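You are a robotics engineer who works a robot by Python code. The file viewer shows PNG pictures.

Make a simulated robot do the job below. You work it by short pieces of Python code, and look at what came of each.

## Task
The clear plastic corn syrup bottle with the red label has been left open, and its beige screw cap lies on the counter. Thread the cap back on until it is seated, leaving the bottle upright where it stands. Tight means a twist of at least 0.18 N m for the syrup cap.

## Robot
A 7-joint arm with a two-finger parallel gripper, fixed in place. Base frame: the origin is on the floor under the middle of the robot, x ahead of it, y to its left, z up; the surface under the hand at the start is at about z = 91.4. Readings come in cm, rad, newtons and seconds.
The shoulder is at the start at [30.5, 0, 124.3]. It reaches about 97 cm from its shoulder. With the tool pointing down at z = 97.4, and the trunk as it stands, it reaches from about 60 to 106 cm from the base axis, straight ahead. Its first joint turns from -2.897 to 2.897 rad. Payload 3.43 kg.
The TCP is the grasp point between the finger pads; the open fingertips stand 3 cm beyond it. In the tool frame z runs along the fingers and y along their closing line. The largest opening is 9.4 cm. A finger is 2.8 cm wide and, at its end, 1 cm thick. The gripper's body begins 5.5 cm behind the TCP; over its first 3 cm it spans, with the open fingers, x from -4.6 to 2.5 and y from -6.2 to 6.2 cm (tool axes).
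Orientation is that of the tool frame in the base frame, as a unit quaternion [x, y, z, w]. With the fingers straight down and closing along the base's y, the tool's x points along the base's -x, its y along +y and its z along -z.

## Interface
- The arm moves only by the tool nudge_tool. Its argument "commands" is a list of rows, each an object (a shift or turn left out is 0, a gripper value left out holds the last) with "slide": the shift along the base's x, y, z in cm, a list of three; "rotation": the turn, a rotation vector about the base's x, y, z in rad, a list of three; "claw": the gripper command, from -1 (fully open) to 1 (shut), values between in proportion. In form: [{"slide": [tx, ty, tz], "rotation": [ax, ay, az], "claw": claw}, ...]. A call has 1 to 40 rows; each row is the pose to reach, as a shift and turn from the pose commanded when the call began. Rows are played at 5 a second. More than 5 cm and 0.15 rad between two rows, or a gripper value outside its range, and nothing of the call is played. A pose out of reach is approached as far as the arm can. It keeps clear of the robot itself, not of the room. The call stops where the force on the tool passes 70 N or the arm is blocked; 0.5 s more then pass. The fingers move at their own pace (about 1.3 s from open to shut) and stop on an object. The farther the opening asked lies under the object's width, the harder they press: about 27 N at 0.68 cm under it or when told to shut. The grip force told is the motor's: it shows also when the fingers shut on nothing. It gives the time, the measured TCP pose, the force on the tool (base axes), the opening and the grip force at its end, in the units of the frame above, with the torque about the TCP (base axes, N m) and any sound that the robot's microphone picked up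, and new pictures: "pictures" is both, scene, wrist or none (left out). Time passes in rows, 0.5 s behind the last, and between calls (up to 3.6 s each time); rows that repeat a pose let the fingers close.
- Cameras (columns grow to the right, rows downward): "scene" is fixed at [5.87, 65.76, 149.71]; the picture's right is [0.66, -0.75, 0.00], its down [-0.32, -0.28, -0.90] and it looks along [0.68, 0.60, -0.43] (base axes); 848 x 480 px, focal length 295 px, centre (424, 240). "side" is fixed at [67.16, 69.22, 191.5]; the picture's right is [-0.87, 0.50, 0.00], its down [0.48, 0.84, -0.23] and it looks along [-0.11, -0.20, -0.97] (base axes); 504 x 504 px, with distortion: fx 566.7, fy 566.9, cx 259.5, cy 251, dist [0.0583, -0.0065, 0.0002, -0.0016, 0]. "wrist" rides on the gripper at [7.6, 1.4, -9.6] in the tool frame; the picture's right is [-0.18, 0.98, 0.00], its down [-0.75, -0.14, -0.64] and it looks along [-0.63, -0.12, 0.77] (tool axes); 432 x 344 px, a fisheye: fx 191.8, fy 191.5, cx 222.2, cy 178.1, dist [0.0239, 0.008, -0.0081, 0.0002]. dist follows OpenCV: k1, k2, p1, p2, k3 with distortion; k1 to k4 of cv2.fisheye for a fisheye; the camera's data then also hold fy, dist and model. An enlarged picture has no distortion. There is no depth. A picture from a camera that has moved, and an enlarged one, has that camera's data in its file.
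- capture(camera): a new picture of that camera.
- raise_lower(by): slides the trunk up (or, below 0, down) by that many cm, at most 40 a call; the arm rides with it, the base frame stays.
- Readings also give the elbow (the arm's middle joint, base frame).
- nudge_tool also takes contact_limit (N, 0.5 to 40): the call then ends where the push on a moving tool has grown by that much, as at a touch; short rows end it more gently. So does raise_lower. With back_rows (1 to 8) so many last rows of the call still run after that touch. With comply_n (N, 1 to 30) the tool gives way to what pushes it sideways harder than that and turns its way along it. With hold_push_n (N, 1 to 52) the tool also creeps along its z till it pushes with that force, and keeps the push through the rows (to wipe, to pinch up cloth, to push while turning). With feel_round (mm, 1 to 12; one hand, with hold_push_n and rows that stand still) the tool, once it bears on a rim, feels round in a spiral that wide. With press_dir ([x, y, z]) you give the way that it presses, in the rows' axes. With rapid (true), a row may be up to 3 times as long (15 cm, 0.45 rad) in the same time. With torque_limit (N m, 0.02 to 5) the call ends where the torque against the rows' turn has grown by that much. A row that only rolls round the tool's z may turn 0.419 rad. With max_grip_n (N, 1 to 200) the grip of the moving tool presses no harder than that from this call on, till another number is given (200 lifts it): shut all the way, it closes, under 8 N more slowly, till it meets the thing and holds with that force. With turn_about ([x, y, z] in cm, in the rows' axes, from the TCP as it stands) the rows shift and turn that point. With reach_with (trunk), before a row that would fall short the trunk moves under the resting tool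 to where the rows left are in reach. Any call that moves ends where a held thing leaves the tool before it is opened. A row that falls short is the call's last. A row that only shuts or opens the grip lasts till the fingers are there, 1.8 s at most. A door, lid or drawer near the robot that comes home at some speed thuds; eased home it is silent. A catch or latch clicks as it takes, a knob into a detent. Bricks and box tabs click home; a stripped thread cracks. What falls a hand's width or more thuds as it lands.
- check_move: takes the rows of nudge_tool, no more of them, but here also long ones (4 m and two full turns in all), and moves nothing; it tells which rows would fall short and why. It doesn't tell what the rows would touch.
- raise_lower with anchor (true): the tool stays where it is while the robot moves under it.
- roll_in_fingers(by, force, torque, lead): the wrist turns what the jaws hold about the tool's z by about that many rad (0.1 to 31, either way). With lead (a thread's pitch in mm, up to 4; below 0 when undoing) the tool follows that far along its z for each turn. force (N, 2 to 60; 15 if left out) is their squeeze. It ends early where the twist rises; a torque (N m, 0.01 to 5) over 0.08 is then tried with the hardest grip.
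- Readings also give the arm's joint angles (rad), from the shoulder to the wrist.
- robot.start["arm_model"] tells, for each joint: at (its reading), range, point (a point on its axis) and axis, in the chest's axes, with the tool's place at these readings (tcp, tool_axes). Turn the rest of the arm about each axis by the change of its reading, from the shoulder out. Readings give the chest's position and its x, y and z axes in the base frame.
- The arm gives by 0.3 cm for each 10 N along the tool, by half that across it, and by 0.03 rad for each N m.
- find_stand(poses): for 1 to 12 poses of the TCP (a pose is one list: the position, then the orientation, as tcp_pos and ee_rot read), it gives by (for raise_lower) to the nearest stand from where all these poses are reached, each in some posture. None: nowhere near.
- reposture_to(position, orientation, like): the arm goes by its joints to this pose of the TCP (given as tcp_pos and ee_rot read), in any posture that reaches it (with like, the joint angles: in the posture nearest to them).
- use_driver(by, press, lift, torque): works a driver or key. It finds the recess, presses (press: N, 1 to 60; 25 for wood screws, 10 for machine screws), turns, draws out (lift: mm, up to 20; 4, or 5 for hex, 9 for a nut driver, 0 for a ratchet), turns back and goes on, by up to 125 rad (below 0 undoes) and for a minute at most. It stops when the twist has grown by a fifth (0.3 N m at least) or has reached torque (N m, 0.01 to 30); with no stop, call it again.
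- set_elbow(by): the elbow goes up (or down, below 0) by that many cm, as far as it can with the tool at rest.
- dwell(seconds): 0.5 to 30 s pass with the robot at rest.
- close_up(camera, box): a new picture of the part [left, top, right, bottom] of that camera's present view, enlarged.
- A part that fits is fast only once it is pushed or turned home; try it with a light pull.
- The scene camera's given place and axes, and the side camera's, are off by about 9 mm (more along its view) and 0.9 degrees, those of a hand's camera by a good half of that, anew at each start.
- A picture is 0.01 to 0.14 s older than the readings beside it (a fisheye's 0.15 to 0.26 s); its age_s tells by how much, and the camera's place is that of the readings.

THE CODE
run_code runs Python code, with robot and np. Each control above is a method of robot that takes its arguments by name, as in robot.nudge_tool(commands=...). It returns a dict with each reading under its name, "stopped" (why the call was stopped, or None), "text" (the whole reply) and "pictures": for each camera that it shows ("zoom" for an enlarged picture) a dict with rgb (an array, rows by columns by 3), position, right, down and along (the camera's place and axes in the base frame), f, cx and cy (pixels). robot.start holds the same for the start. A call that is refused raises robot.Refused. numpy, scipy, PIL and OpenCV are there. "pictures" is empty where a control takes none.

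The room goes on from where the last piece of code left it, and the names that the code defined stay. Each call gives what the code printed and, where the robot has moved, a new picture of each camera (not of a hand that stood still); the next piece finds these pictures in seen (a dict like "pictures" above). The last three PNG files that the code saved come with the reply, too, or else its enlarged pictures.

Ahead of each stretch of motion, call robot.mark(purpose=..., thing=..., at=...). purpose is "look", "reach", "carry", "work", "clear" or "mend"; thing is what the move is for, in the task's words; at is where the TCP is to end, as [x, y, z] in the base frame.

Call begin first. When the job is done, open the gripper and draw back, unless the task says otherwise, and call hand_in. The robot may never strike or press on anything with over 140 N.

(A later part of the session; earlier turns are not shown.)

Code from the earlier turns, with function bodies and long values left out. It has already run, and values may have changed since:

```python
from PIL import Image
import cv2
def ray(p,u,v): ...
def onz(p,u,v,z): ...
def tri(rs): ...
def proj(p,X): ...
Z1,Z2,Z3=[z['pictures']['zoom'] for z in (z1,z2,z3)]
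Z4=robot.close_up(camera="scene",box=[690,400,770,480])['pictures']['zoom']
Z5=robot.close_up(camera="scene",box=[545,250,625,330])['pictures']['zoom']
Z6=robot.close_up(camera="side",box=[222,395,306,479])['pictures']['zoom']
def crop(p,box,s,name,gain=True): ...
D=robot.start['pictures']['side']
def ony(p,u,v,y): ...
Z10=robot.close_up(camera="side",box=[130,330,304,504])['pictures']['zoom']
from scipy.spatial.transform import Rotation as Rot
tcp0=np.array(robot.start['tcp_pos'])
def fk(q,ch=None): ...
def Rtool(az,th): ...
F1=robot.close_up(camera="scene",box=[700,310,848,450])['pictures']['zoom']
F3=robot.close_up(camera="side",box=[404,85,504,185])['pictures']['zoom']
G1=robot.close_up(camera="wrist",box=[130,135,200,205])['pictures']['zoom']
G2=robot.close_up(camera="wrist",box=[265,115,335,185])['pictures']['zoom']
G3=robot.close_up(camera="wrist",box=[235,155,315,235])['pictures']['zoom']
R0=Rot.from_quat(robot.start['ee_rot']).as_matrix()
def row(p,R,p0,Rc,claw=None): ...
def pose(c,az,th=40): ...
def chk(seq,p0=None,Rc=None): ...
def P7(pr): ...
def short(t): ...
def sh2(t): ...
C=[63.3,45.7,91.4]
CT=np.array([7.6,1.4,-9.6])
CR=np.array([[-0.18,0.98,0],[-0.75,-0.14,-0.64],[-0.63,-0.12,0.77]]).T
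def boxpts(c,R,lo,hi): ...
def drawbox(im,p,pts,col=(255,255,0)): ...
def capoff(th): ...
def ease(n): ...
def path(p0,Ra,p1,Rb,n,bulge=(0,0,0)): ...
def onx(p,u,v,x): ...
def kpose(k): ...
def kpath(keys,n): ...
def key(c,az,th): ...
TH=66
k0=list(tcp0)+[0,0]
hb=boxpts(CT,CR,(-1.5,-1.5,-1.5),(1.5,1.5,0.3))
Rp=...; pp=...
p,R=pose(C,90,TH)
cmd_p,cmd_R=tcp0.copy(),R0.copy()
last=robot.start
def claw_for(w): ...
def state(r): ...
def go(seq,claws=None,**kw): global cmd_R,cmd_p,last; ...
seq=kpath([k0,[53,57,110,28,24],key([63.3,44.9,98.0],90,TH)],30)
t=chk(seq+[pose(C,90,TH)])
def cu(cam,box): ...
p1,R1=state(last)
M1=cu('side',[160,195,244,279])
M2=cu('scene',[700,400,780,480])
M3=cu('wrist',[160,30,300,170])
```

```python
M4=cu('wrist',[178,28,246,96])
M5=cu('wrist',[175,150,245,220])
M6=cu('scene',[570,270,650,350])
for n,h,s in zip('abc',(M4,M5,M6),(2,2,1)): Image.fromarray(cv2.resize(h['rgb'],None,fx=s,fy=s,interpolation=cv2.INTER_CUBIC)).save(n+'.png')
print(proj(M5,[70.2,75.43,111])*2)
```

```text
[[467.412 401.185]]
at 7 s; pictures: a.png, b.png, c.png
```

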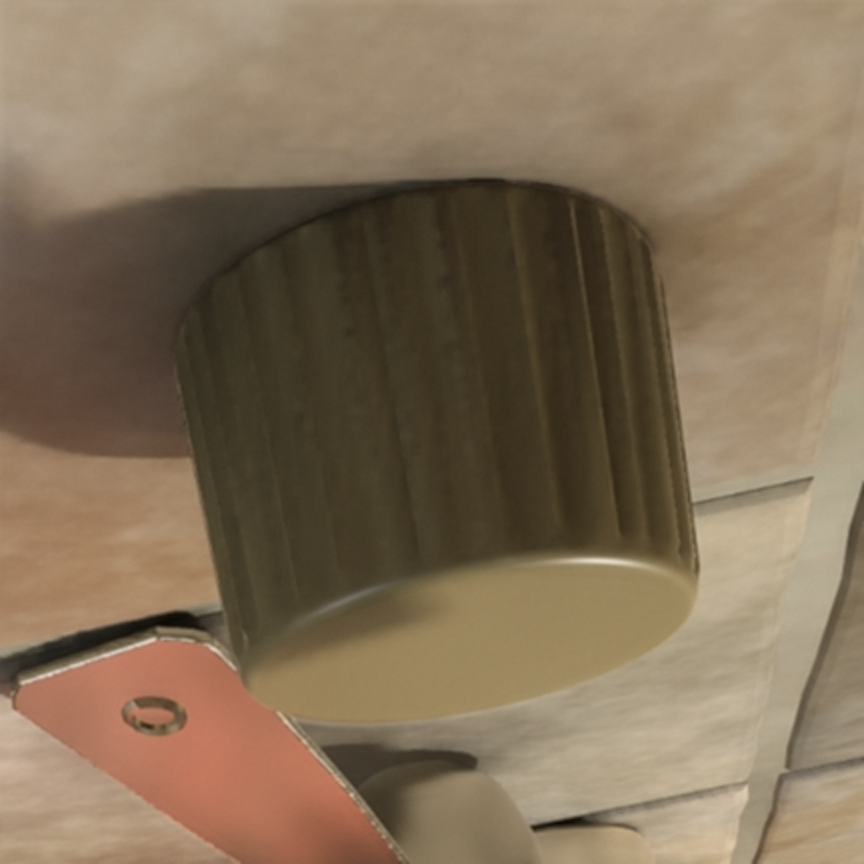

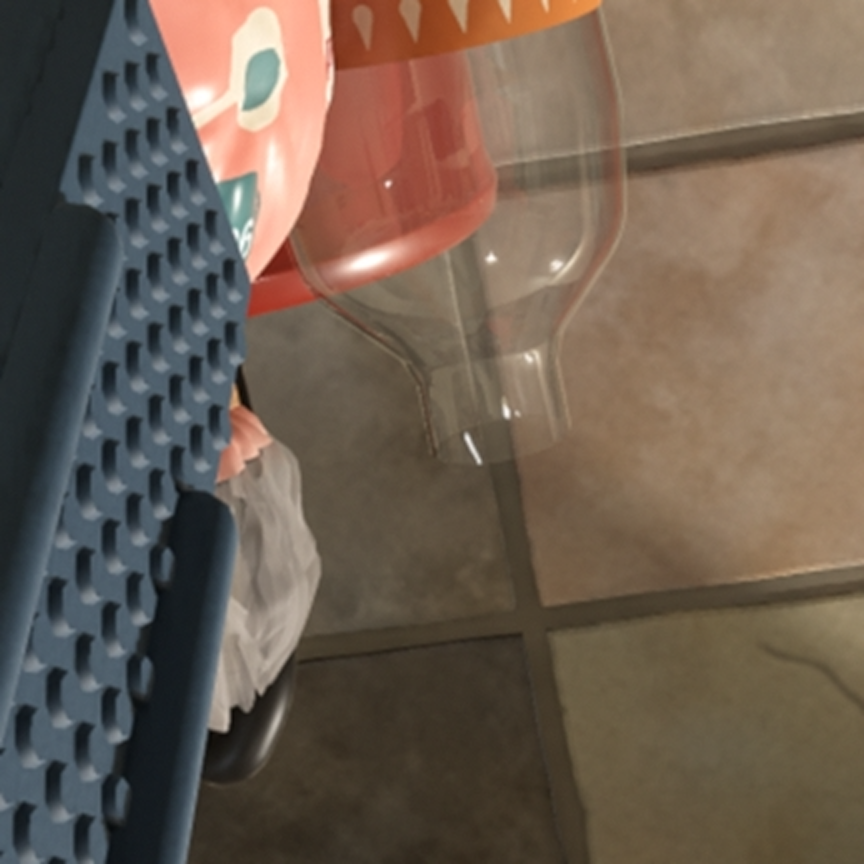

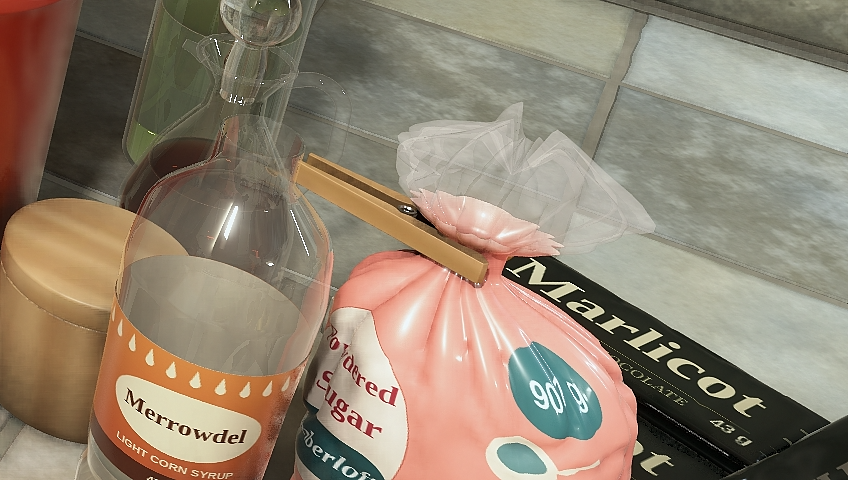

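```python
from scipy.optimize import least_squares
POSES={0:(tcp0,R0,9.4),1:(p1,R1,5.59)}
# (picture, camera, pose idx, name, uv)
OBS=[(F1,'scene',0,('tip',1,-1),(475,405)),(F1,'scene',0,('tip',-1,-1),(468,320)),(Z1,'scene',0,('tip',1,1),(475,409)),
(F3,'side',0,('tip',-1,-1),(240,357)),
(G1,'wrist',0,('tip',1,-1),(214,107)),(G1,'wrist',0,('tip',-1,-1),(282,256)),(G2,'wrist',0,('tip',1,1),(112,128)),(G2,'wrist',0,('tip',-1,1),(107,283)),
(M1,'side',1,('tip',-1,-1),(210,396)),(M1,'side',1,('tip',-1,1),(399,294)),
(M2,'scene',1,('tip',-1,-1),(427,92)),(M2,'scene',1,('tip',1,-1),(441,179)),(M2,'scene',1,('tip',-1,1),(440,257)),
(M3,'wrist',1,('tip',1,-1),(101,375)),(M3,'wrist',1,('tip',1,1),(280,345)),(M5,'wrist',1,('tip',-1,-1),(125,141)),
(Z4,'scene',0,'ring',(147,156)),(M4,'wrist',1,'ring',(77,358)),
(Z6,'side',0,'ring2',(452,64)),(Z1,'scene',0,'ring2',(323,456)),(G3,'wrist',0,'ring2',(222,65)),
(Z3,'side',0,'tile1',(430,340)),(M2,'scene',1,'tile1',(130,393)),(M4,'wrist',1,'tile1',(406,239)),
(Z3,'side',0,'tile2',(453,329)),(M2,'scene',1,'tile2',(128,411)),(M3,'wrist',1,'tile2',(284,133)),
(G1,'wrist',0,'cap',(379,287)),(M1,'side',1,'cap',(314,365)),(M2,'scene',1,'cap',(377,371)),
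(Z5,'scene',0,'mouth',(413,256)),(Z6,'side',0,'mouth',(249.2,264.5)),(M5,'wrist',1,'mouth',(250.5,221)),
]
# circle edge observations: (picture, camera, pose, circle name, uv)
CIRC=[(M4,'wrist',1,'capbot',(u/2,v/2)) for u,v in ((185,315),(250,252),(330,212),(420,186),(500,180),(580,195),(640,230))]+\
     [(M4,'wrist',1,'captop',(u/2,v/2)) for u,v in ((246,686),(290,714),(380,724),(480,712),(580,684),(660,643),(696,590))]+\
     [(M1,'side',1,'captop',uv) for uv in ((254,366),(314,306),(374,364))]+[(M1,'side',1,'capbot',(320,441))]
CAMI={'scene':0,'side':1,'wrist':2}
def corr(p,cam,x):
    i=CAMI[cam];q=dict(p)
    R=np.array([p['right'],p['down'],p['along']]).T
    R2=R@Rot.from_rotvec(x[6*i+3:6*i+6]).as_matrix()
    q['position']=np.array(p['position'])+R@x[6*i:6*i+3];q['right'],q['down'],q['along']=R2.T
    return q
def runBA(verbose=True):
    names=sorted({o[3] for o in OBS if isinstance(o[3],str)})
    X0=[tri([ray(o[0],*o[4]) for o in OBS if o[3]==n])[0] for n in names]
    x0=np.r_[np.zeros(18),1.35,3.0,0.0,1.77,2.5,np.ravel(X0)]
    ang=np.linspace(0,2*np.pi,721);ring=np.c_[np.cos(ang),np.sin(ang),0*ang]
    def res(x,rep=False):
        out=[];P=dict(zip(names,x[23:].reshape(-1,3)))
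        for p,cam,k,n,uv in OBS:
            q=corr(p,cam,x)
            if isinstance(n,str): X=P[n]
            else:
                t,R,w=POSES[k];X=t+R@[n[1]*x[18],n[2]*(w/2+x[20]),x[19]]
            dep=(X-q['position'])@q['along']
            sig=np.hypot(1.5,0.03*q['f']/dep)
            e=(proj(q,X)[0]-uv);out+=list(e/sig)
            if rep: print(cam,k,n,np.round(e*dep/q['f'],3))
        for p,cam,k,n,uv in CIRC:
            q=corr(p,cam,x)
            c=P['cap']-[0,0,x[22] if n=='capbot' else 0.03]; rr=x[21]-(0.04 if n=='captop' else 0)
            U=proj(q,c+rr*ring);d=np.linalg.norm(U-uv,axis=1);j=min(d.argmin(),719)
            tt=U[j+1]-U[j];tt/=np.linalg.norm(tt);e=tt[0]*(uv[1]-U[j][1])-tt[1]*(uv[0]-U[j][0])
            out.append(e/2.5)
            if rep: print(cam,n,round(e,1),end='; ')
        for i,(sp,sr) in enumerate(((0.7,0.012),(0.7,0.012),(0.4,0.007))):
            out+=list(x[6*i:6*i+3]/(sp*np.array([1,1,1.5])))+list(x[6*i+3:6*i+6]/sr)
        out+=[(x[18]-1.35)/0.1,(x[19]-3)/0.05,x[20]/0.1]
        return np.array(out)
    s=least_squares(res,x0)
    if verbose: res(s.x,True)
    sd=np.sqrt(np.diag(np.linalg.inv(s.jac.T@s.jac)))
    print('\ncost',s.cost,'\n',s.x[:18].reshape(3,6),s.x[18:23])
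    P=dict(zip(names,s.x[23:].reshape(-1,3)))
    for n,e in zip(names,sd[23:].reshape(-1,3)): print(n,P[n],e)
    return s.x,P
XC,PT=runBA()
Dc=corr(D,'side',XC);M1c=corr(M1,'side',XC)
print('edge',onz(Dc,163,217,91.4),onz(Dc,300,146,91.4),onz(M1c,80,122,91.4),onz(M1c,255,20,91.4))
print('bag',tri([ray(corr(M6,'scene',XC),530,165),ray(corr(Z10,'side',XC),228,228)]), tri([ray(corr(M5,'wrist',XC),110,365),ray(corr(Z10,'side',XC),225,178)]))
```

```text
scene 0 ('tip', 1, -1) [ 0.045 -0.005]
scene 0 ('tip', -1, -1) [ 0.012 -0.03 ]
scene 0 ('tip', 1, 1) [-0.089  0.033]
side 0 ('tip', -1, -1) [-0.019  0.016]
wrist 0 ('tip', 1, -1) [-0.065 -0.001]
wrist 0 ('tip', -1, -1) [-0.053 -0.032]
wrist 0 ('tip', 1, 1) [-0.073 -0.012]
wrist 0 ('tip', -1, 1) [-0.079 -0.034]
side 1 ('tip', -1, -1) [0.015 0.006]
side 1 ('tip', -1, 1) [ 0.016 -0.043]
scene 1 ('tip', -1, -1) [-0.062  0.171]
scene 1 ('tip', 1, -1) [-0.038  0.006]
scene 1 ('tip', -1, 1) [ 0.022 -0.009]
wrist 1 ('tip', 1, -1) [0.097 0.072]
wrist 1 ('tip', 1, 1) [0.178 0.038]
wrist 1 ('tip', -1, -1) [0.079 0.098]
scene 0 ring [-0.001  0.002]
wrist 1 ring [-0.     0.001]
side 0 ring2 [0.011 0.009]
scene 0 ring2 [-0.011  0.062]
wrist 0 ring2 [-0.017  0.083]
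side 0 tile1 [ 0.049 -0.005]
scene 1 tile1 [ 0.062 -0.139]
wrist 1 tile1 [ 0.032 -0.061]
side 0 tile2 [-0.001  0.02 ]
scene 1 tile2 [0.01  0.005]
wrist 1 tile2 [0.01  0.003]
wrist 0 cap [-0.01  -0.055]
side 1 cap [-0.035 -0.072]
scene 1 cap [ 0.015 -0.029]
scene 0 mouth [ 0.023 -0.031]
side 0 mouth [ 0. -0.]
wrist 1 mouth [ 0.017 -0.041]
wrist capbot 38.5; wrist capbot -1.6; wrist capbot -25.9; wrist capbot -32.1; wrist capbot -20.0; wrist capbot 8.3; wrist capbot 41.1; wrist captop -1.9; wrist captop -1.4; wrist captop 1.1; wrist captop 1.2; wrist captop 0.1; wrist captop -2.7; wrist captop -5.6; side captop -3.6; side captop -3.8; side captop -1.4; side capbot -8.0; 
cost 482.63171839797894 
 [[-0.555  0.344 -1.18   0.011  0.006 -0.002]
 [-0.297 -0.42   0.169  0.004  0.002  0.001]
 [-0.132 -0.448 -0.334 -0.01  -0.004  0.003]] [1.372 3.014 0.141 1.882 3.498]
cap [63.039 45.004 93.763] [0.029 0.057 0.04 ]
mouth [ 69.895  74.77  111.718] [0.071 0.075 0.08 ]
ring [67.338 51.279 92.059] [0.05  0.066 0.055]
ring2 [62.953 74.433 92.646] [0.088 0.068 0.155]
tile1 [59.745 49.766 91.607] [0.04  0.06  0.053]
tile2 [59.026 49.785 91.454] [0.046 0.06  0.061]
edge [67.279 33.595 91.4  ] [38.251 34.05  91.4  ] [65.489 34.239 91.4  ] [59.259 34.015 91.4  ]
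bag (array([ 74.343,  67.292, 111.7  ]), [np.float64(0.37400194960824745), np.float64(0.37400194960823885)]) (array([ 73.579,  65.536, 113.041]), [np.float64(0.33903001453555603), np.float64(0.33903001453554815)])
at 7 s; pictures: none, as the robot has not moved
```

```python
def runBA(verbose=True,xprev=None,Pprev={}):
    names=sorted({o[3] for o in OBS if isinstance(o[3],str)})
    X0=[Pprev[n] if n in Pprev else tri([ray(o[0],*o[4]) for o in OBS if o[3]==n])[0] for n in names]
    nP=len(POSES)
    x0=np.r_[np.zeros(18) if xprev is None else xprev[:18],1.35,3.0,0.1,1.77,2.3,np.ravel(X0),np.zeros(6*nP)]
    ang=np.linspace(0,2*np.pi,721);ring=np.c_[np.cos(ang),np.sin(ang),0*ang]
    e0=23+3*len(names)
    def res(x,rep=False):
        out=[];P=dict(zip(names,x[23:e0].reshape(-1,3)));dP=x[e0:].reshape(-1,6)
        def cc(p,cam,k):
            q=corr(p,cam,x)
            if cam=='wrist': q['position']=q['position']+dP[k,3:]
            return q
        for p,cam,k,n,uv in OBS:
            q=cc(p,cam,k)
            if isinstance(n,str): X=P[n]
            else:
                t,R,w=POSES[k];X=t+dP[k,:3]+R@[n[1]*x[18],n[2]*(w/2+x[20]),x[19]]
            dep=(X-q['position'])@q['along']
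            sig=np.hypot(1.5,0.03*q['f']/dep)
            e=(proj(q,X)[0]-uv);out+=list(e/sig)
            if rep and np.abs(e/sig).max()>1.3: print(cam,k,n,np.round(e*dep/q['f'],3))
        for p,cam,k,n,uv in CIRC:
            q=cc(p,cam,k)
            c=P['cap']-[0,0,x[22] if n=='capbot' else 0.03]; rr=x[21]-(0.04 if n=='captop' else 0)
            U=proj(q,c+rr*ring);d=np.linalg.norm(U-uv,axis=1)
            if n=='capbot': d[ring@(q['position']-c)<0]=1e9
            j=min(d.argmin(),719)
            tt=U[j+1]-U[j];tt/=np.linalg.norm(tt);e=tt[0]*(uv[1]-U[j][1])-tt[1]*(uv[0]-U[j][0])
            out.append(e/2.5)
            if rep: print(round(e,1),end='; ')
        for i,(sp,sr) in enumerate(((0.7,0.012),(0.7,0.012),(0.4,0.007))):
            out+=list(x[6*i:6*i+3]/(sp*np.array([1,1,1.5])))+list(x[6*i+3:6*i+6]/sr)
        out+=[(x[18]-1.35)/0.1,(x[19]-3)/0.05,x[20]/0.1]+list(dP[:,:3].ravel()/0.1)+list(dP[:,3:].ravel()/0.07)
        return np.array(out)
    s=least_squares(res,x0,loss='soft_l1',f_scale=1.5)
    if verbose: res(s.x,True)
    sd=np.sqrt(np.diag(np.linalg.inv(s.jac.T@s.jac)))
    print('\ncost',s.cost,'\n',s.x[:18].reshape(3,6),s.x[18:23],'\n',s.x[e0:].reshape(-1,6))
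    P=dict(zip(names,s.x[23:e0].reshape(-1,3)))
    for n,e in zip(names,sd[23:e0].reshape(-1,3)): print(n,P[n],e)
    return s.x,P
XC,PT=runBA(True,XC,PT)
Dc=corr(D,'side',XC);M1c=corr(M1,'side',XC)
print('edge',onz(Dc,163,217,91.4),onz(Dc,300,146,91.4),onz(M1c,80,122,91.4),onz(M1c,255,20,91.4))
print('bag',tri([ray(corr(M6,'scene',XC),530,165),ray(corr(Z10,'side',XC),228,228)]), tri([ray(corr(M5,'wrist',XC),110,365),ray(corr(Z10,'side',XC),225,178)]))
E1=cu('side',[190,150,274,234])
```

```text
scene 1 ('tip', -1, -1) [-0.025  0.187]
scene 1 tile1 [ 0.055 -0.096]
0.6; -0.6; -0.4; 0.9; 0.9; -0.8; -1.1; 0.7; -0.6; 1.2; 1.3; 0.6; -1.0; 1.2; -1.4; -1.0; -0.6; 0.4; 
cost 16.873212007664456 
 [[-0.483  0.063 -1.233  0.006  0.002 -0.003]
 [-0.325  0.131  0.07   0.01   0.003 -0.004]
 [-0.111 -0.304 -0.377 -0.005 -0.003  0.002]] [1.369 3.    0.126 1.838 2.234] 
 [[ 0.037  0.048  0.123  0.022 -0.06  -0.002]
 [ 0.029  0.108 -0.033 -0.058 -0.013 -0.03 ]]
cap [62.997 45.115 93.736] [0.087 0.113 0.102]
mouth [ 69.778  74.964 111.645] [0.111 0.122 0.128]
ring [67.292 51.382 91.998] [0.1   0.117 0.115]
ring2 [62.757 74.525 92.595] [0.123 0.118 0.196]
tile1 [59.658 49.83  91.564] [0.09  0.11  0.116]
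tile2 [58.942 49.841 91.413] [0.091 0.108 0.119]
edge [67.291 33.667 91.4  ] [38.192 33.924 91.4  ] [65.495 34.3   91.4  ] [59.258 34.033 91.4  ]
bag (array([ 74.279,  67.505, 111.605]), [np.float64(0.3784616853343614), np.float64(0.37846168533437025)]) (array([ 73.533,  65.753, 113.083]), [np.float64(0.3528720866501171), np.float64(0.35287208665009495)])
at 7 s; pictures: 940_zoom.png
```

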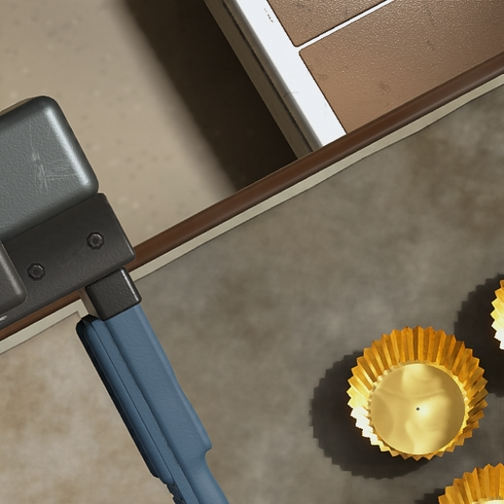

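```python
E1c=corr(E1,'side',XC);print(onz(E1c,135,245,91.0),onz(E1c,503,37,91.0),onz(E1c,135,245,91.4))
N1=cu('side',[170,365,254,449]);N1c=corr(N1,'side',XC)
def capoff(th):
    R=Rtool(0,th)
    return np.array([1.4,0,3.0])+R.T@np.array([-0.45,0,-0.55])
MO=PT['mouth'].copy()
Z10c=corr(Z10,'side',XC)
N2=cu('side',[170,290,350,470]);N2c=corr(N2,'side',XC)
im=cv2.resize(N2['rgb'],None,fx=2,fy=2);q=dict(N2c);q['f']*=2;q['cx']*=2;q['cy']*=2
rail=boxpts(np.zeros(3),np.eye(3),(-1.5,-6.2,-8.5),(2.5,6.2,-5.5))
fing=boxpts(np.zeros(3),np.eye(3),(-1.4,-4.0,-5.5),(1.4,-2.3,3))
for a,col in ((65,(255,0,0)),(55,(0,255,0)),(45,(0,255,255))):
    p,R=pose(MO-[0,0,2.1],a,TH)
    for b in (rail,fing): drawbox(im,q,b@R.T+p,col)
Image.fromarray(im).save('a.png');Image.fromarray(N1['rgb']).save('b.png')
```

```text
[56.919 33.521 91.   ] [43.454 33.127 91.   ] [56.961 33.663 91.4  ]
at 7 s; pictures: a.png, b.png
```

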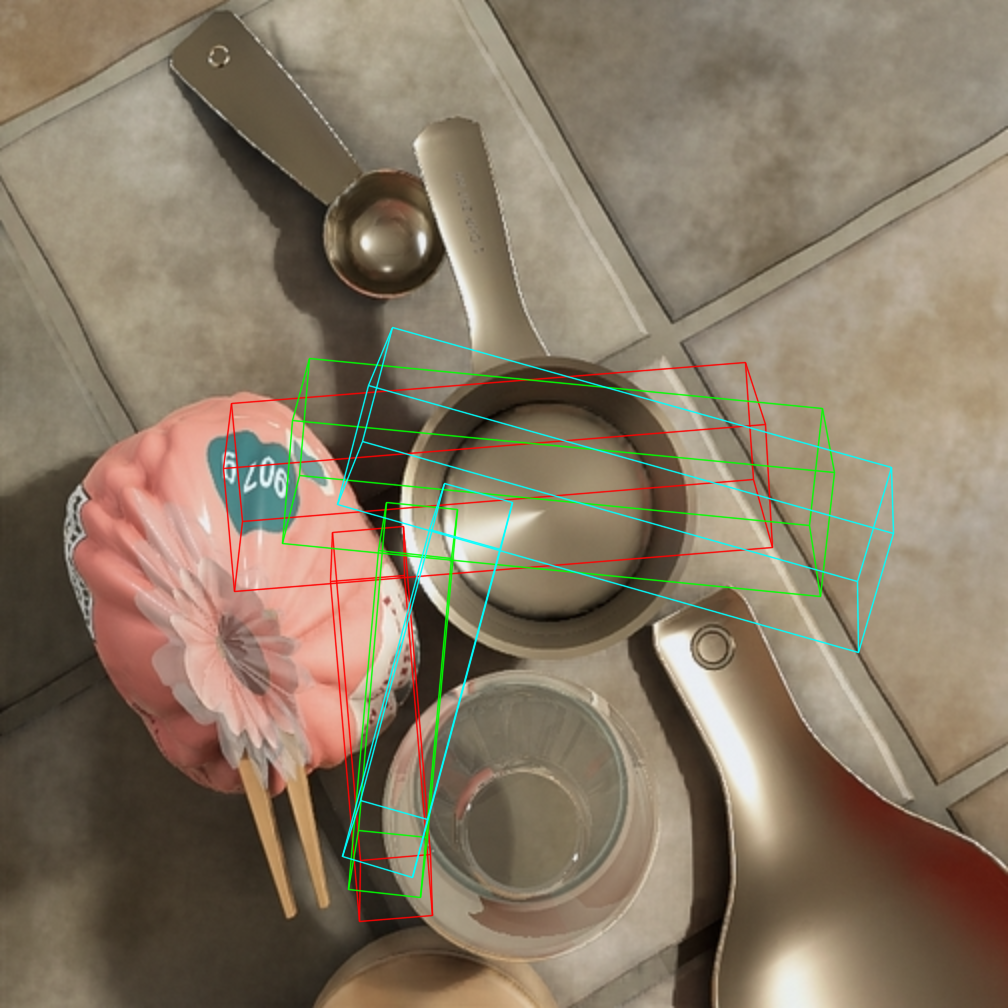

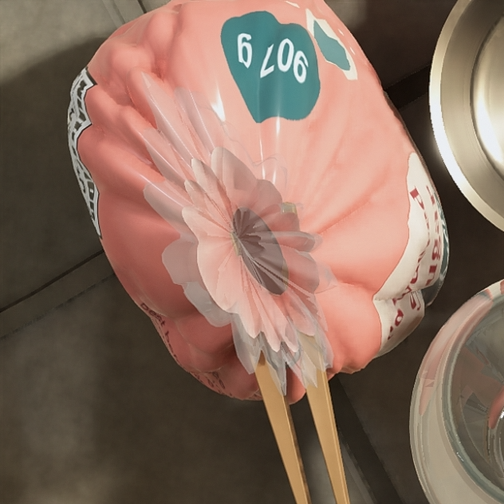

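```python
C=np.array([62.98,45.1,91.45])
pg,Rg=pose(C,90,TH)
print(pg,(hb@Rg.T+pg))
seq=path(cmd_p,cmd_R,pg,Rg,9)
t=chk(seq,cmd_p,cmd_R);print(t)
if t.startswith('every'):
    robot.mark(purpose="reach",thing="beige screw cap",at=[float(x) for x in pg])
    r=go(seq,contact_limit=8)
    print(r.keys())
    O1=cu('side',[165,205,249,289]);O2=cu('scene',[700,400,780,480]);O3=cu('wrist',[160,80,300,220])
```

```text
[62.98  43.379 94.499] [[62.66  30.388 89.403]
 [62.876 32.115 89.875]
 [63.08  29.549 92.239]
 [63.296 31.276 92.711]
 [59.72  30.607 89.896]
 [59.936 32.335 90.368]
 [60.14  29.768 92.732]
 [60.356 31.496 93.204]]
every row is in reach
clock: 10.3
tcp_pos: [62.87, 43.19, 94.75]
ee_rot: [-0.593, 0.594, 0.385, 0.385]
force: [0.4, 0.6, -0.3]
torque: [0.03, -0.01, -0.01]
width: 5.59
gripper_force: 0.1
joint angles: [-1.792, 0.848, 1.698, 2.075, 0.33, -1.883, -1.443]
elbow: [27.67, 30.0, 97.4]
joints allow a turn about the tool's z of: [1.047, -2.094]
trunk travel left (down, up): [-35.8, 13.2]
chest position: [30.64, 0.11, 124.17]
chest axes: [[1.0, 0.0, -0.0012], [0.0, 1.0, -0.001], [0.0012, 0.001, 1.0]]
err [-0.11  -0.189  0.251] [-0.001  0.001 -0.001]
dict_keys(['stopped', 'text', 'clock', 'tcp_pos', 'ee_rot', 'force', 'torque', 'width', 'gripper_force', 'joint angles', 'elbow', "joints allow a turn about the tool's z of", 'trunk travel left (down, up)', 'chest position', 'chest axes', 'pictures'])
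at 10 s; pictures: scene, wrist, side, 945_zoom.png, 946_zoom.png, 947_zoom.png
```

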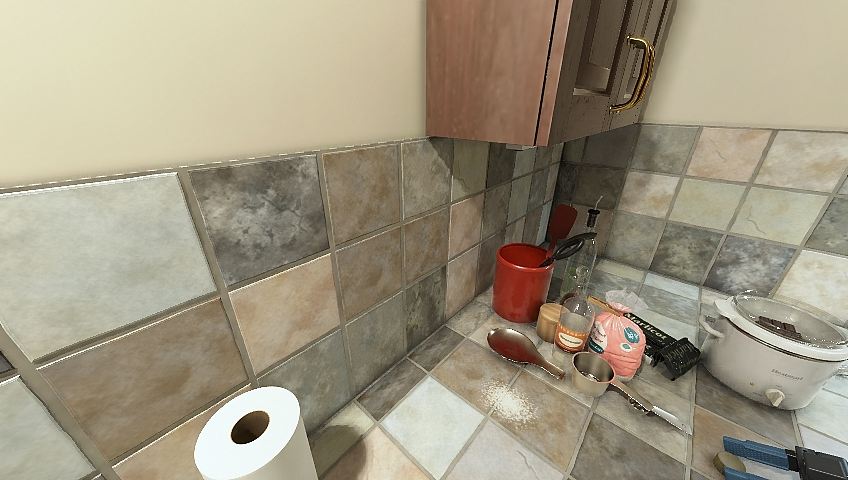

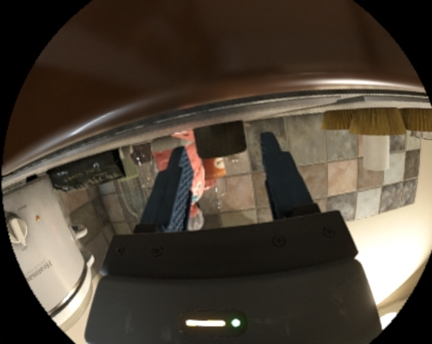

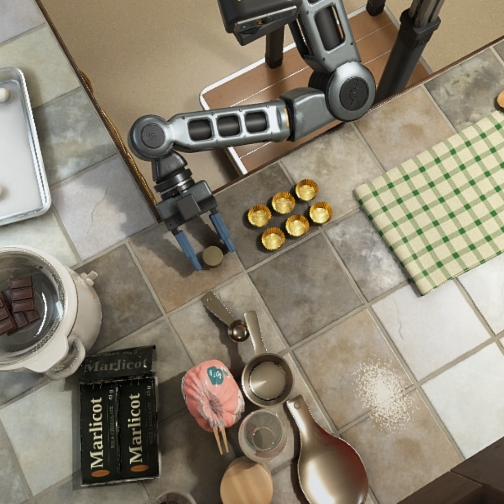

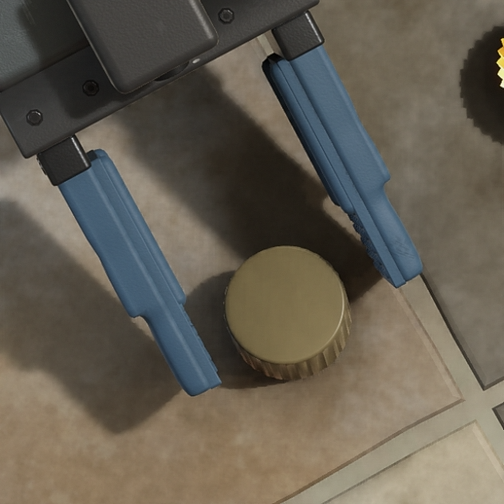

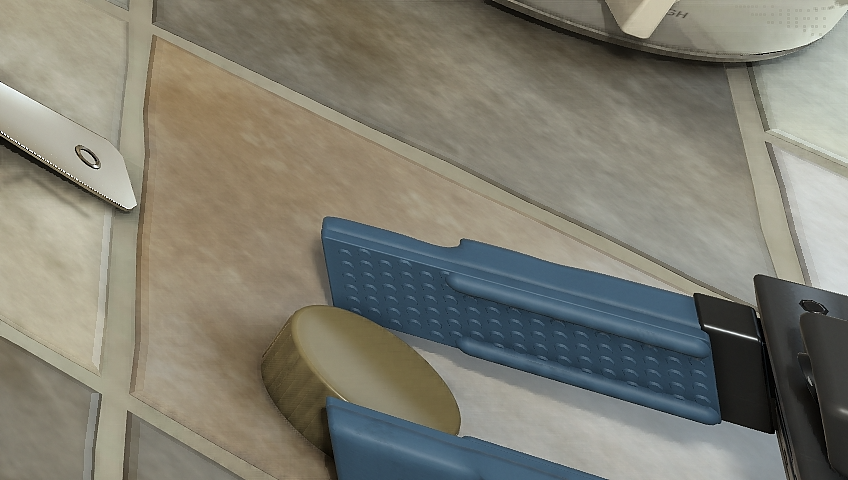

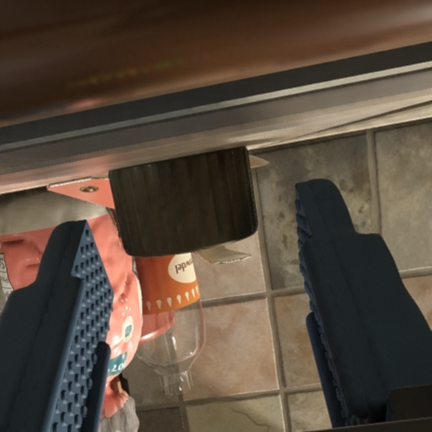

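```python
p2,R2=state(last);POSES[2]=(p2,R2,5.59)
print(seen['wrist']['position']-R2@CT)
cmd_p=cmd_p+np.array([-0.07,-0.2,0.26])
r=go([((cmd_p+pg)/2,Rg),(pg,Rg),(pg,Rg)],[claw_for(4.8),claw_for(4.4),1])
O4=cu('side',[165,205,249,289]);O5=cu('scene',[700,400,780,480]);O6=cu('wrist',[175,100,275,200])
```

```text
[62.926 43.203 94.685]
clock: 11.5
tcp_pos: [63.02, 43.45, 94.56]
ee_rot: [-0.593, 0.594, 0.385, 0.383]
force: [1.2, 0.1, 0.7]
torque: [-0.01, -0.01, 0.0]
width: 3.49
gripper_force: 27.2
joint angles: [-1.785, 0.845, 1.693, 2.059, 0.33, -1.88, -1.445]
elbow: [27.73, 30.15, 97.22]
joints allow a turn about the tool's z of: [1.047, -2.094]
trunk travel left (down, up): [-35.8, 13.2]
chest position: [30.64, 0.11, 124.17]
chest axes: [[1.0, 0.0, -0.0012], [0.0, 1.0, -0.001], [0.0012, 0.001, 1.0]]
err [0.04  0.071 0.061] [-0.003  0.003  0.   ]
at 12 s; pictures: scene, wrist, side, 950_zoom.png, 951_zoom.png, 952_zoom.png
```

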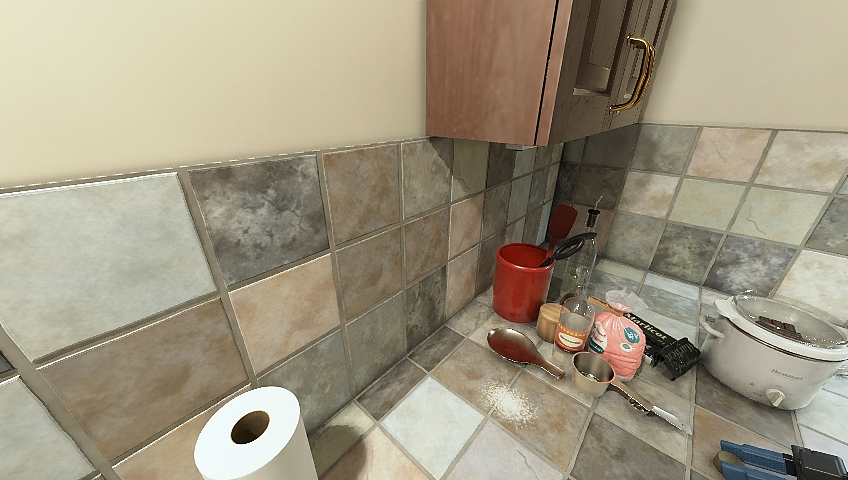

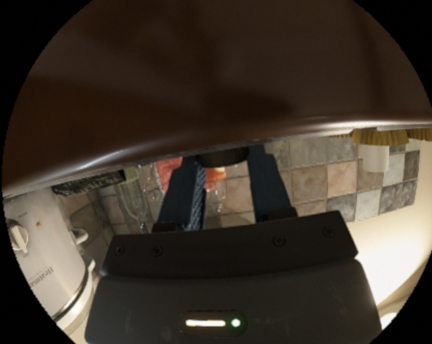

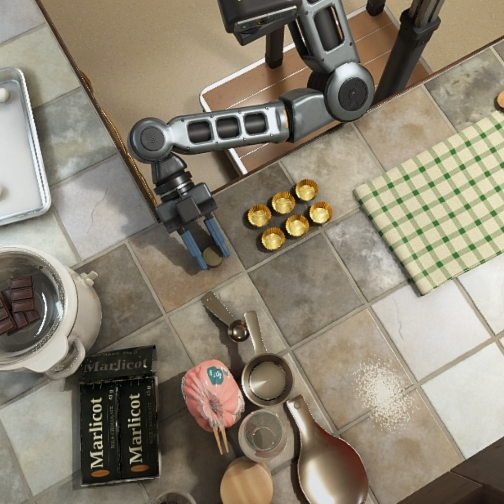

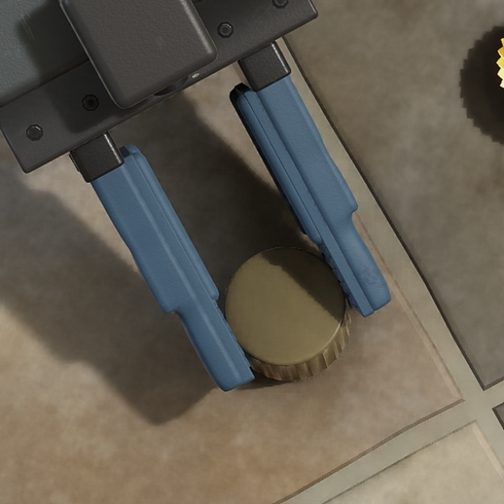

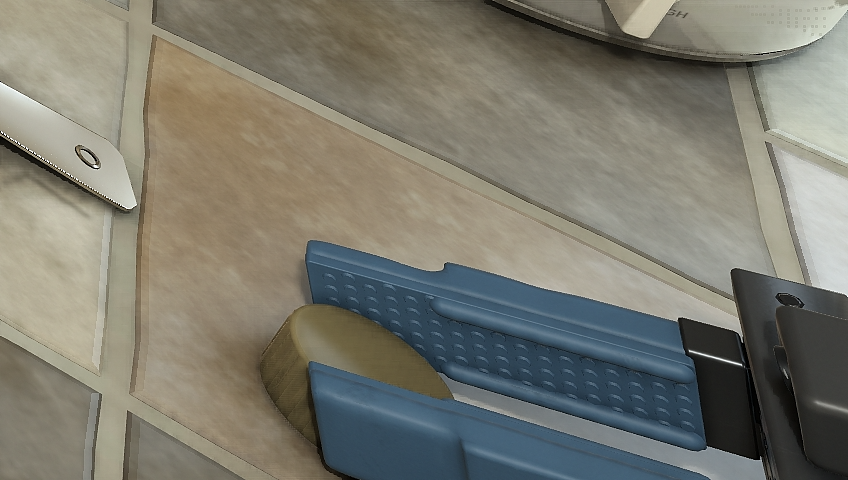

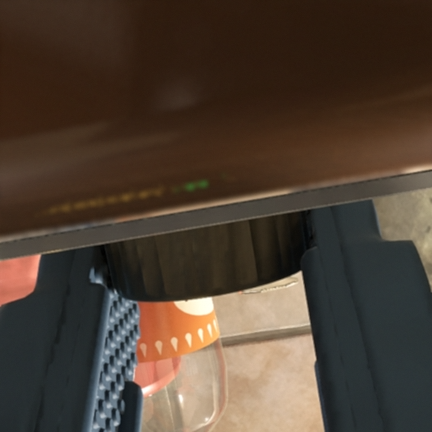

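```python
def gridbox(c,R,lo,hi,st=0.7):
    g=np.meshgrid(*[np.linspace(a,b,max(2,int((b-a)/st)+1)) for a,b in zip(lo,hi)])
    return np.c_[[x.ravel() for x in g]].T@np.array(R).T+c
I3=np.eye(3);O3_=np.zeros(3)
HAND={'cam':gridbox(CT,CR,(-1.5,-1.5,-1.5),(1.5,1.5,0.3)),'body':gridbox(O3_,I3,(-4.6,-6.3,-10.5),(2.5,6.3,-5.5)),
      'fing':np.r_[gridbox(O3_,I3,(-1.4,-3.8,-5.5),(1.4,-1.8,3)),gridbox(O3_,I3,(-1.4,1.8,-5.5),(1.4,3.8,3))],
      'wrist':gridbox(O3_,I3,(-4.5,-4.5,-25),(4.5,4.5,-10.5),1.5),
      'cap':gridbox(capoff(TH),Rtool(0,TH).T,(-1.6,-1.6,0),(1.6,1.6,2.3))}
def dcyl(X,c,r,zt):
    a=np.maximum(np.linalg.norm(X[:,:2]-c,axis=1)-r,0);b=np.maximum(X[:,2]-zt,0);return np.hypot(a,b).min()
def dbox(X,lo,hi):
    return np.linalg.norm(np.maximum(np.maximum(np.array(lo)-X,X-np.array(hi)),0),axis=1).min()
flower=np.array([onz(N1c,u,v,112.5) for u,v in ((135,80),(180,88),(235,130),(290,185),(330,240),(333,300),(325,370),(280,395),(235,350),(165,270),(145,190))]);print(flower[:,:2].T)
def clear(p,R):
    out={}
    for k,H in HAND.items():
        X=H@R.T+p
        d={'counter':dbox(X,(-50,33.3,0),(150,110,91.5)),'cups':dbox(X,(40,40,90),(55,50.5,93.7)),'mcup':min(dcyl(X,(65.5,66.3),4.8,98.5),dbox(X,(63,53,90),(67,63,98.5))),
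           'bag':min(dbox(X,(69,60.5,90),(79.5,71.5,107.5)),min(dcyl(X,f[:2],0.2,113.6) for f in flower)),'bottle':min(dcyl(X,MO[:2],3.8,109.3),dcyl(X,MO[:2],1.6,MO[2]))}
        for n,v in d.items():
            if n not in out or v<out[n][0]: out[n]=(round(float(v),1),k)
    return out
AZ0=60
keys=[key(C,90,TH),key(C+[0,0,5],89,TH),key([62,54,103],72,TH),key([62,66,112],58,TH),key([66.5,72,113.6],58,TH),key(MO+[0,0,1.2],AZ0,TH)]
seq=kpath(keys,32)
print(chk(seq,cmd_p,cmd_R))
for p,R in seq[::2]+seq[-1:]: print(p,clear(p,R))
```

```text
[[74.264 73.465 72.824 72.322 72.115 72.676 73.546 74.665 75.076 75.62
  75.197]
 [63.389 64.045 65.467 67.13  68.615 69.777 70.996 70.97  69.641 67.369
  65.624]]
every row is in reach
[62.98  43.379 94.756] {'counter': (0.2, 'cap'), 'cups': (3.3, 'body'), 'mcup': (6.3, 'fing'), 'bag': (14.0, 'fing'), 'bottle': (24.6, 'fing')}
[62.979 43.379 95.479] {'counter': (0.9, 'cap'), 'cups': (3.6, 'body'), 'mcup': (6.3, 'fing'), 'bag': (14.0, 'fing'), 'bottle': (24.6, 'fing')}
[62.974 43.379 96.773] {'counter': (1.4, 'cam'), 'cups': (4.2, 'fing'), 'mcup': (6.3, 'cap'), 'bag': (14.0, 'fing'), 'bottle': (24.6, 'fing')}
[62.96  43.379 98.704] {'counter': (2.8, 'cam'), 'cups': (4.9, 'fing'), 'mcup': (6.3, 'fing'), 'bag': (14.0, 'fing'), 'bottle': (24.7, 'fing')}
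[ 62.861  43.72  100.718] {'counter': (4.7, 'cam'), 'cups': (6.1, 'fing'), 'mcup': (6.0, 'cap'), 'bag': (13.8, 'fing'), 'bottle': (24.4, 'fing')}
[ 62.385  46.025 102.694] {'counter': (6.1, 'cam'), 'cups': (7.3, 'cam'), 'mcup': (3.9, 'cap'), 'bag': (11.9, 'fing'), 'bottle': (22.5, 'fing')}
[ 61.698  50.131 104.731] {'counter': (8.1, 'cam'), 'cups': (6.6, 'cam'), 'mcup': (3.2, 'cap'), 'bag': (8.6, 'fing'), 'bottle': (18.9, 'cap')}
[ 61.374  54.137 107.442] {'counter': (10.8, 'cam'), 'cups': (8.8, 'cam'), 'mcup': (5.9, 'cap'), 'bag': (5.4, 'fing'), 'bottle': (15.3, 'cap')}
[ 61.204  58.144 110.861] {'counter': (14.3, 'cam'), 'cups': (12.1, 'cam'), 'mcup': (9.3, 'cap'), 'bag': (4.1, 'fing'), 'bottle': (11.8, 'cap')}
[ 61.106  62.105 113.821] {'counter': (17.2, 'cam'), 'cups': (15.0, 'cam'), 'mcup': (12.3, 'cap'), 'bag': (5.2, 'fing'), 'bottle': (8.5, 'cap')}
[ 61.375  65.706 115.483] {'counter': (18.9, 'cam'), 'cups': (17.2, 'cam'), 'mcup': (13.9, 'cap'), 'bag': (6.1, 'fing'), 'bottle': (6.1, 'cap')}
[ 63.845  68.797 116.436] {'counter': (19.8, 'cam'), 'cups': (19.2, 'cam'), 'mcup': (14.3, 'cam'), 'bag': (3.7, 'fing'), 'bottle': (3.9, 'cap')}
[ 65.966  70.933 116.636] {'counter': (20.0, 'cam'), 'cups': (20.6, 'cam'), 'mcup': (13.7, 'cam'), 'bag': (2.4, 'fing'), 'bottle': (2.0, 'cap')}
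[ 67.365  72.229 116.401] {'counter': (19.8, 'cam'), 'cups': (21.3, 'cam'), 'mcup': (13.0, 'cam'), 'bag': (1.9, 'fing'), 'bottle': (1.7, 'cap')}
[ 68.248  72.956 116.138] {'counter': (19.5, 'cam'), 'cups': (21.7, 'cam'), 'mcup': (12.6, 'cam'), 'bag': (1.7, 'fing'), 'bottle': (1.4, 'cap')}
[ 68.742  73.339 115.962] {'counter': (19.4, 'cam'), 'cups': (21.9, 'cam'), 'mcup': (12.4, 'cam'), 'bag': (1.5, 'fing'), 'bottle': (1.3, 'cap')}
[ 68.918  73.473 115.894] {'counter': (19.3, 'cam'), 'cups': (22.0, 'cam'), 'mcup': (12.3, 'cam'), 'bag': (1.4, 'fing'), 'bottle': (1.2, 'cap')}
at 12 s; pictures: scene, wrist, side
```

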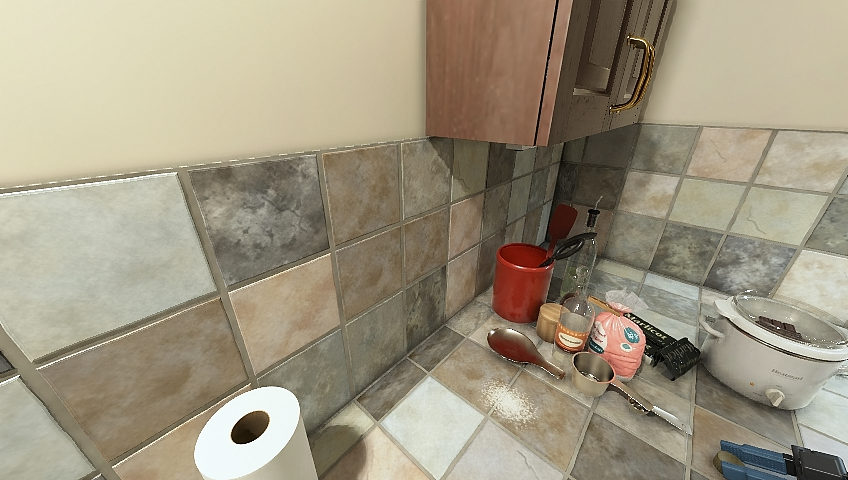

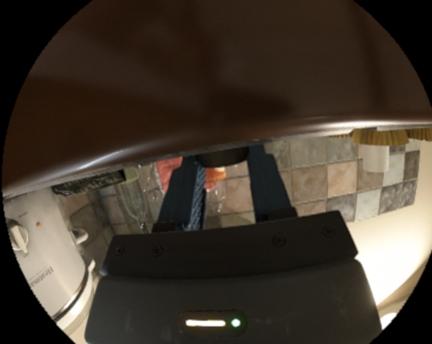

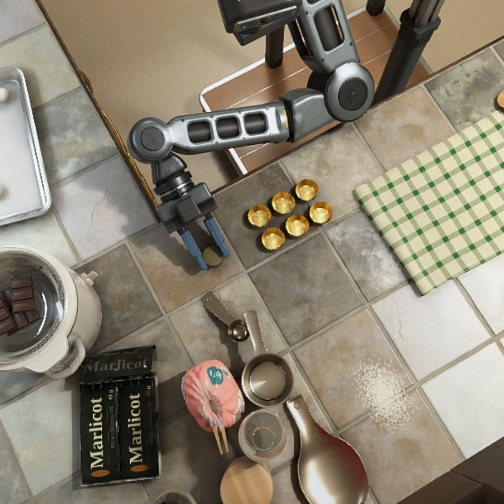

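```python
SEAT=MO-[0,0,2.0]
t=chk(seq+[pose(SEAT,a,TH) for a in (60,40,22,40,60,22)],cmd_p,cmd_R);print(t)
if t.startswith('every'):
    robot.mark(purpose="carry",thing="beige screw cap",at=[float(x) for x in pose(SEAT,AZ0,TH)[0]])
    r=go(seq)
    print(seen['wrist']['position'])
    Q1=cu('side',[222,395,306,479]);Q2=cu('scene',[545,250,625,330]);Q3=cu('wrist',[170,70,280,180])
    print(Q3['position']-state(r)[1]@CT, cmd_p)
```

```text
every row is in reach
clock: 18.7
tcp_pos: [68.74, 73.6, 115.71]
ee_rot: [-0.418, 0.728, 0.272, 0.471]
force: [0.4, -0.7, 0.3]
torque: [-0.02, 0.02, -0.02]
width: 3.49
gripper_force: 26.9
joint angles: [-1.709, 1.363, 1.279, 1.36, -0.538, -0.899, -0.824]
elbow: [28.51, 39.78, 117.28]
joints allow a turn about the tool's z of: [1.92, -0.175]
trunk travel left (down, up): [-35.8, 13.2]
chest position: [30.49, 0.17, 124.18]
chest axes: [[1.0, 0.0, -0.0012], [0.0, 1.0, -0.0015], [0.0012, 0.0015, 1.0]]
err [-0.178  0.127 -0.184] [-0.001  0.003 -0.003]
[61.7  31.63 91.47]
[ 68.854  73.571 115.74 ] [ 68.918  73.473 115.894]
at 19 s; pictures: scene, wrist, side, 958_zoom.png, 959_zoom.png, 960_zoom.png
```

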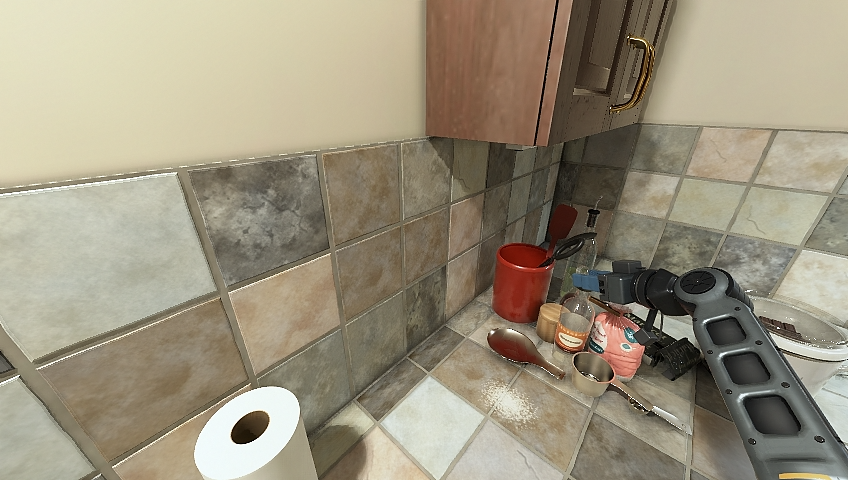

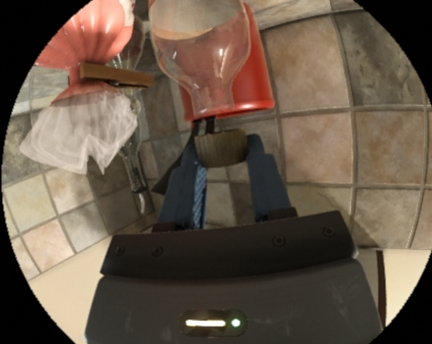

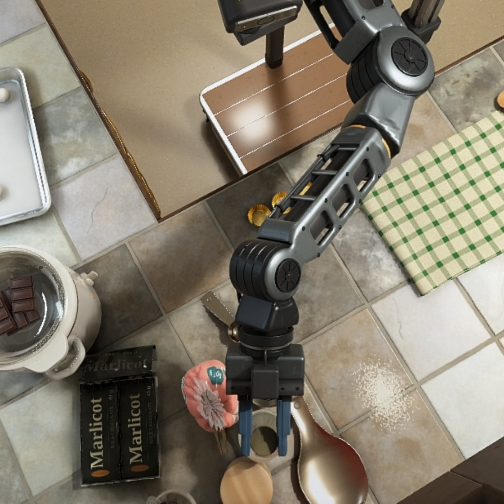

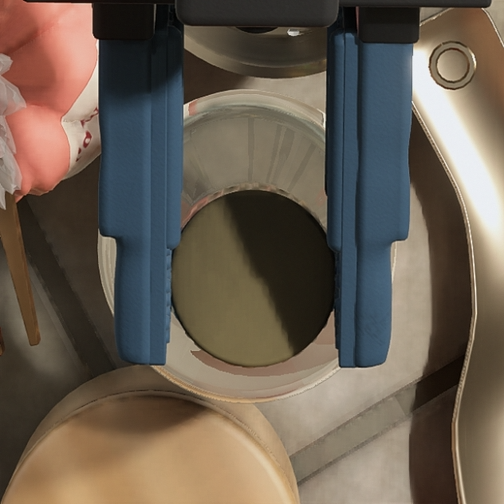

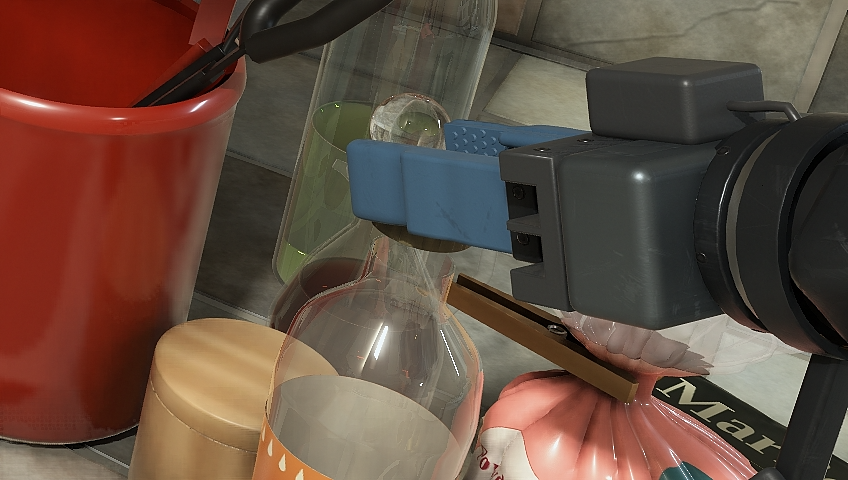

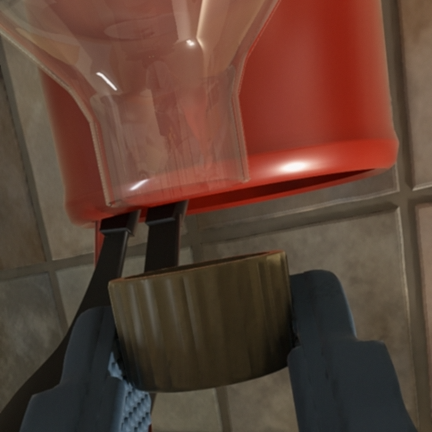

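```python
p3,R3=state(last);POSES[3]=(p3,R3,3.49)
Q4=cu('wrist',[183,100,255,172])
OBS+=[(Q3,'wrist',3,'mouth',(177.5,195)),(Q1,'side',3,('tip',-1,-1),(167,365)),(Q1,'side',3,('tip',-1,1),(340,367)),
      (O1,'side',2,('tip',-1,-1),(221,384)),(O1,'side',2,('tip',-1,1),(397,289)),(O2,'scene',2,('tip',-1,1),(327,398)),(O3,'wrist',2,'mouth',(177,392)),(O3,'wrist',2,'ring',(90,190))]
XC,PT=runBA(True,XC,PT)
MO=PT['mouth'].copy()
Q1c,Q3c,Q4c,Q2c=corr(Q1,'side',XC),corr(Q3,'wrist',XC),corr(Q4,'wrist',XC),corr(Q2,'scene',XC)
mo,e=tri([ray(corr(Z6,'side',XC),249.2,264.5),ray(Q3c,177.5,195)]);print('mouth',mo,e)
o,d=ray(Q1c,254.5,278);cb,e=tri([(o-[0,0,2.25],d),ray(Q3c,197,266.5)]);print('cap bottom',cb,e,'diff',cb-mo)
print('kin',p3+R3@capoff(TH))
ang=np.linspace(0,2*np.pi,73);RING=np.c_[np.cos(ang),np.sin(ang),0*ang]
def overlay(pc,s,curves,name,gain=1.0):
    im=cv2.resize(np.clip(pc['rgb']*gain,0,255).astype(np.uint8),None,fx=s,fy=s,interpolation=cv2.INTER_CUBIC)
    for X in curves:
        for u in (proj(pc,X)+0.5)*s-0.5: cv2.circle(im,(int(round(u[0])),int(round(u[1]))),1,(0,255,0),-1)
    Image.fromarray(im).save(name)
cv=[cb+1.84*RING,cb+[0,0,2.22]+1.8*RING,mo+1.5*RING]
overlay(Q4c,2.3,cv,'a.png',1.7);overlay(Q1c,2,cv,'b.png',1.7)
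```

```text
scene 1 ('tip', -1, -1) [-0.01   0.199]
scene 1 tile1 [ 0.058 -0.103]
wrist 2 ring [-0.016  0.101]
0.6; -0.6; -0.5; 0.8; 0.9; -0.7; -0.9; 0.5; -0.5; 1.3; 1.2; 0.6; -0.9; 1.1; -1.1; -1.0; -0.9; 0.4; 
cost 23.25125861453069 
 [[-0.327 -0.038 -1.105  0.002  0.    -0.002]
 [-0.172  0.14   0.225  0.01   0.002 -0.005]
 [-0.082 -0.187 -0.313 -0.002 -0.003  0.001]] [1.364 3.016 0.105 1.836 2.224] 
 [[ 0.079  0.039  0.178  0.004 -0.074 -0.019]
 [-0.004  0.088 -0.078 -0.096 -0.023 -0.168]
 [-0.038  0.062  0.002  0.023 -0.001  0.072]
 [ 0.1   -0.016 -0.006 -0.008  0.008  0.028]]
cap [62.961 45.096 93.692] [0.065 0.085 0.086]
mouth [ 69.724  74.93  111.502] [0.074 0.079 0.092]
ring [67.24  51.365 91.913] [0.073 0.088 0.095]
ring2 [62.709 74.475 92.501] [0.095 0.086 0.179]
tile1 [59.628 49.799 91.512] [0.074 0.087 0.098]
tile2 [58.913 49.808 91.359] [0.075 0.084 0.101]
mouth [ 69.729  74.934 111.465] [np.float64(0.012711719484013203), np.float64(0.012711719483996221)]
cap bottom [ 69.632  74.981 112.893] [np.float64(0.01855632917461472), np.float64(0.018556329174631656)] diff [-0.097  0.047  1.428]
kin [ 69.596  75.086 112.657]
at 19 s; pictures: a.png, b.png
```

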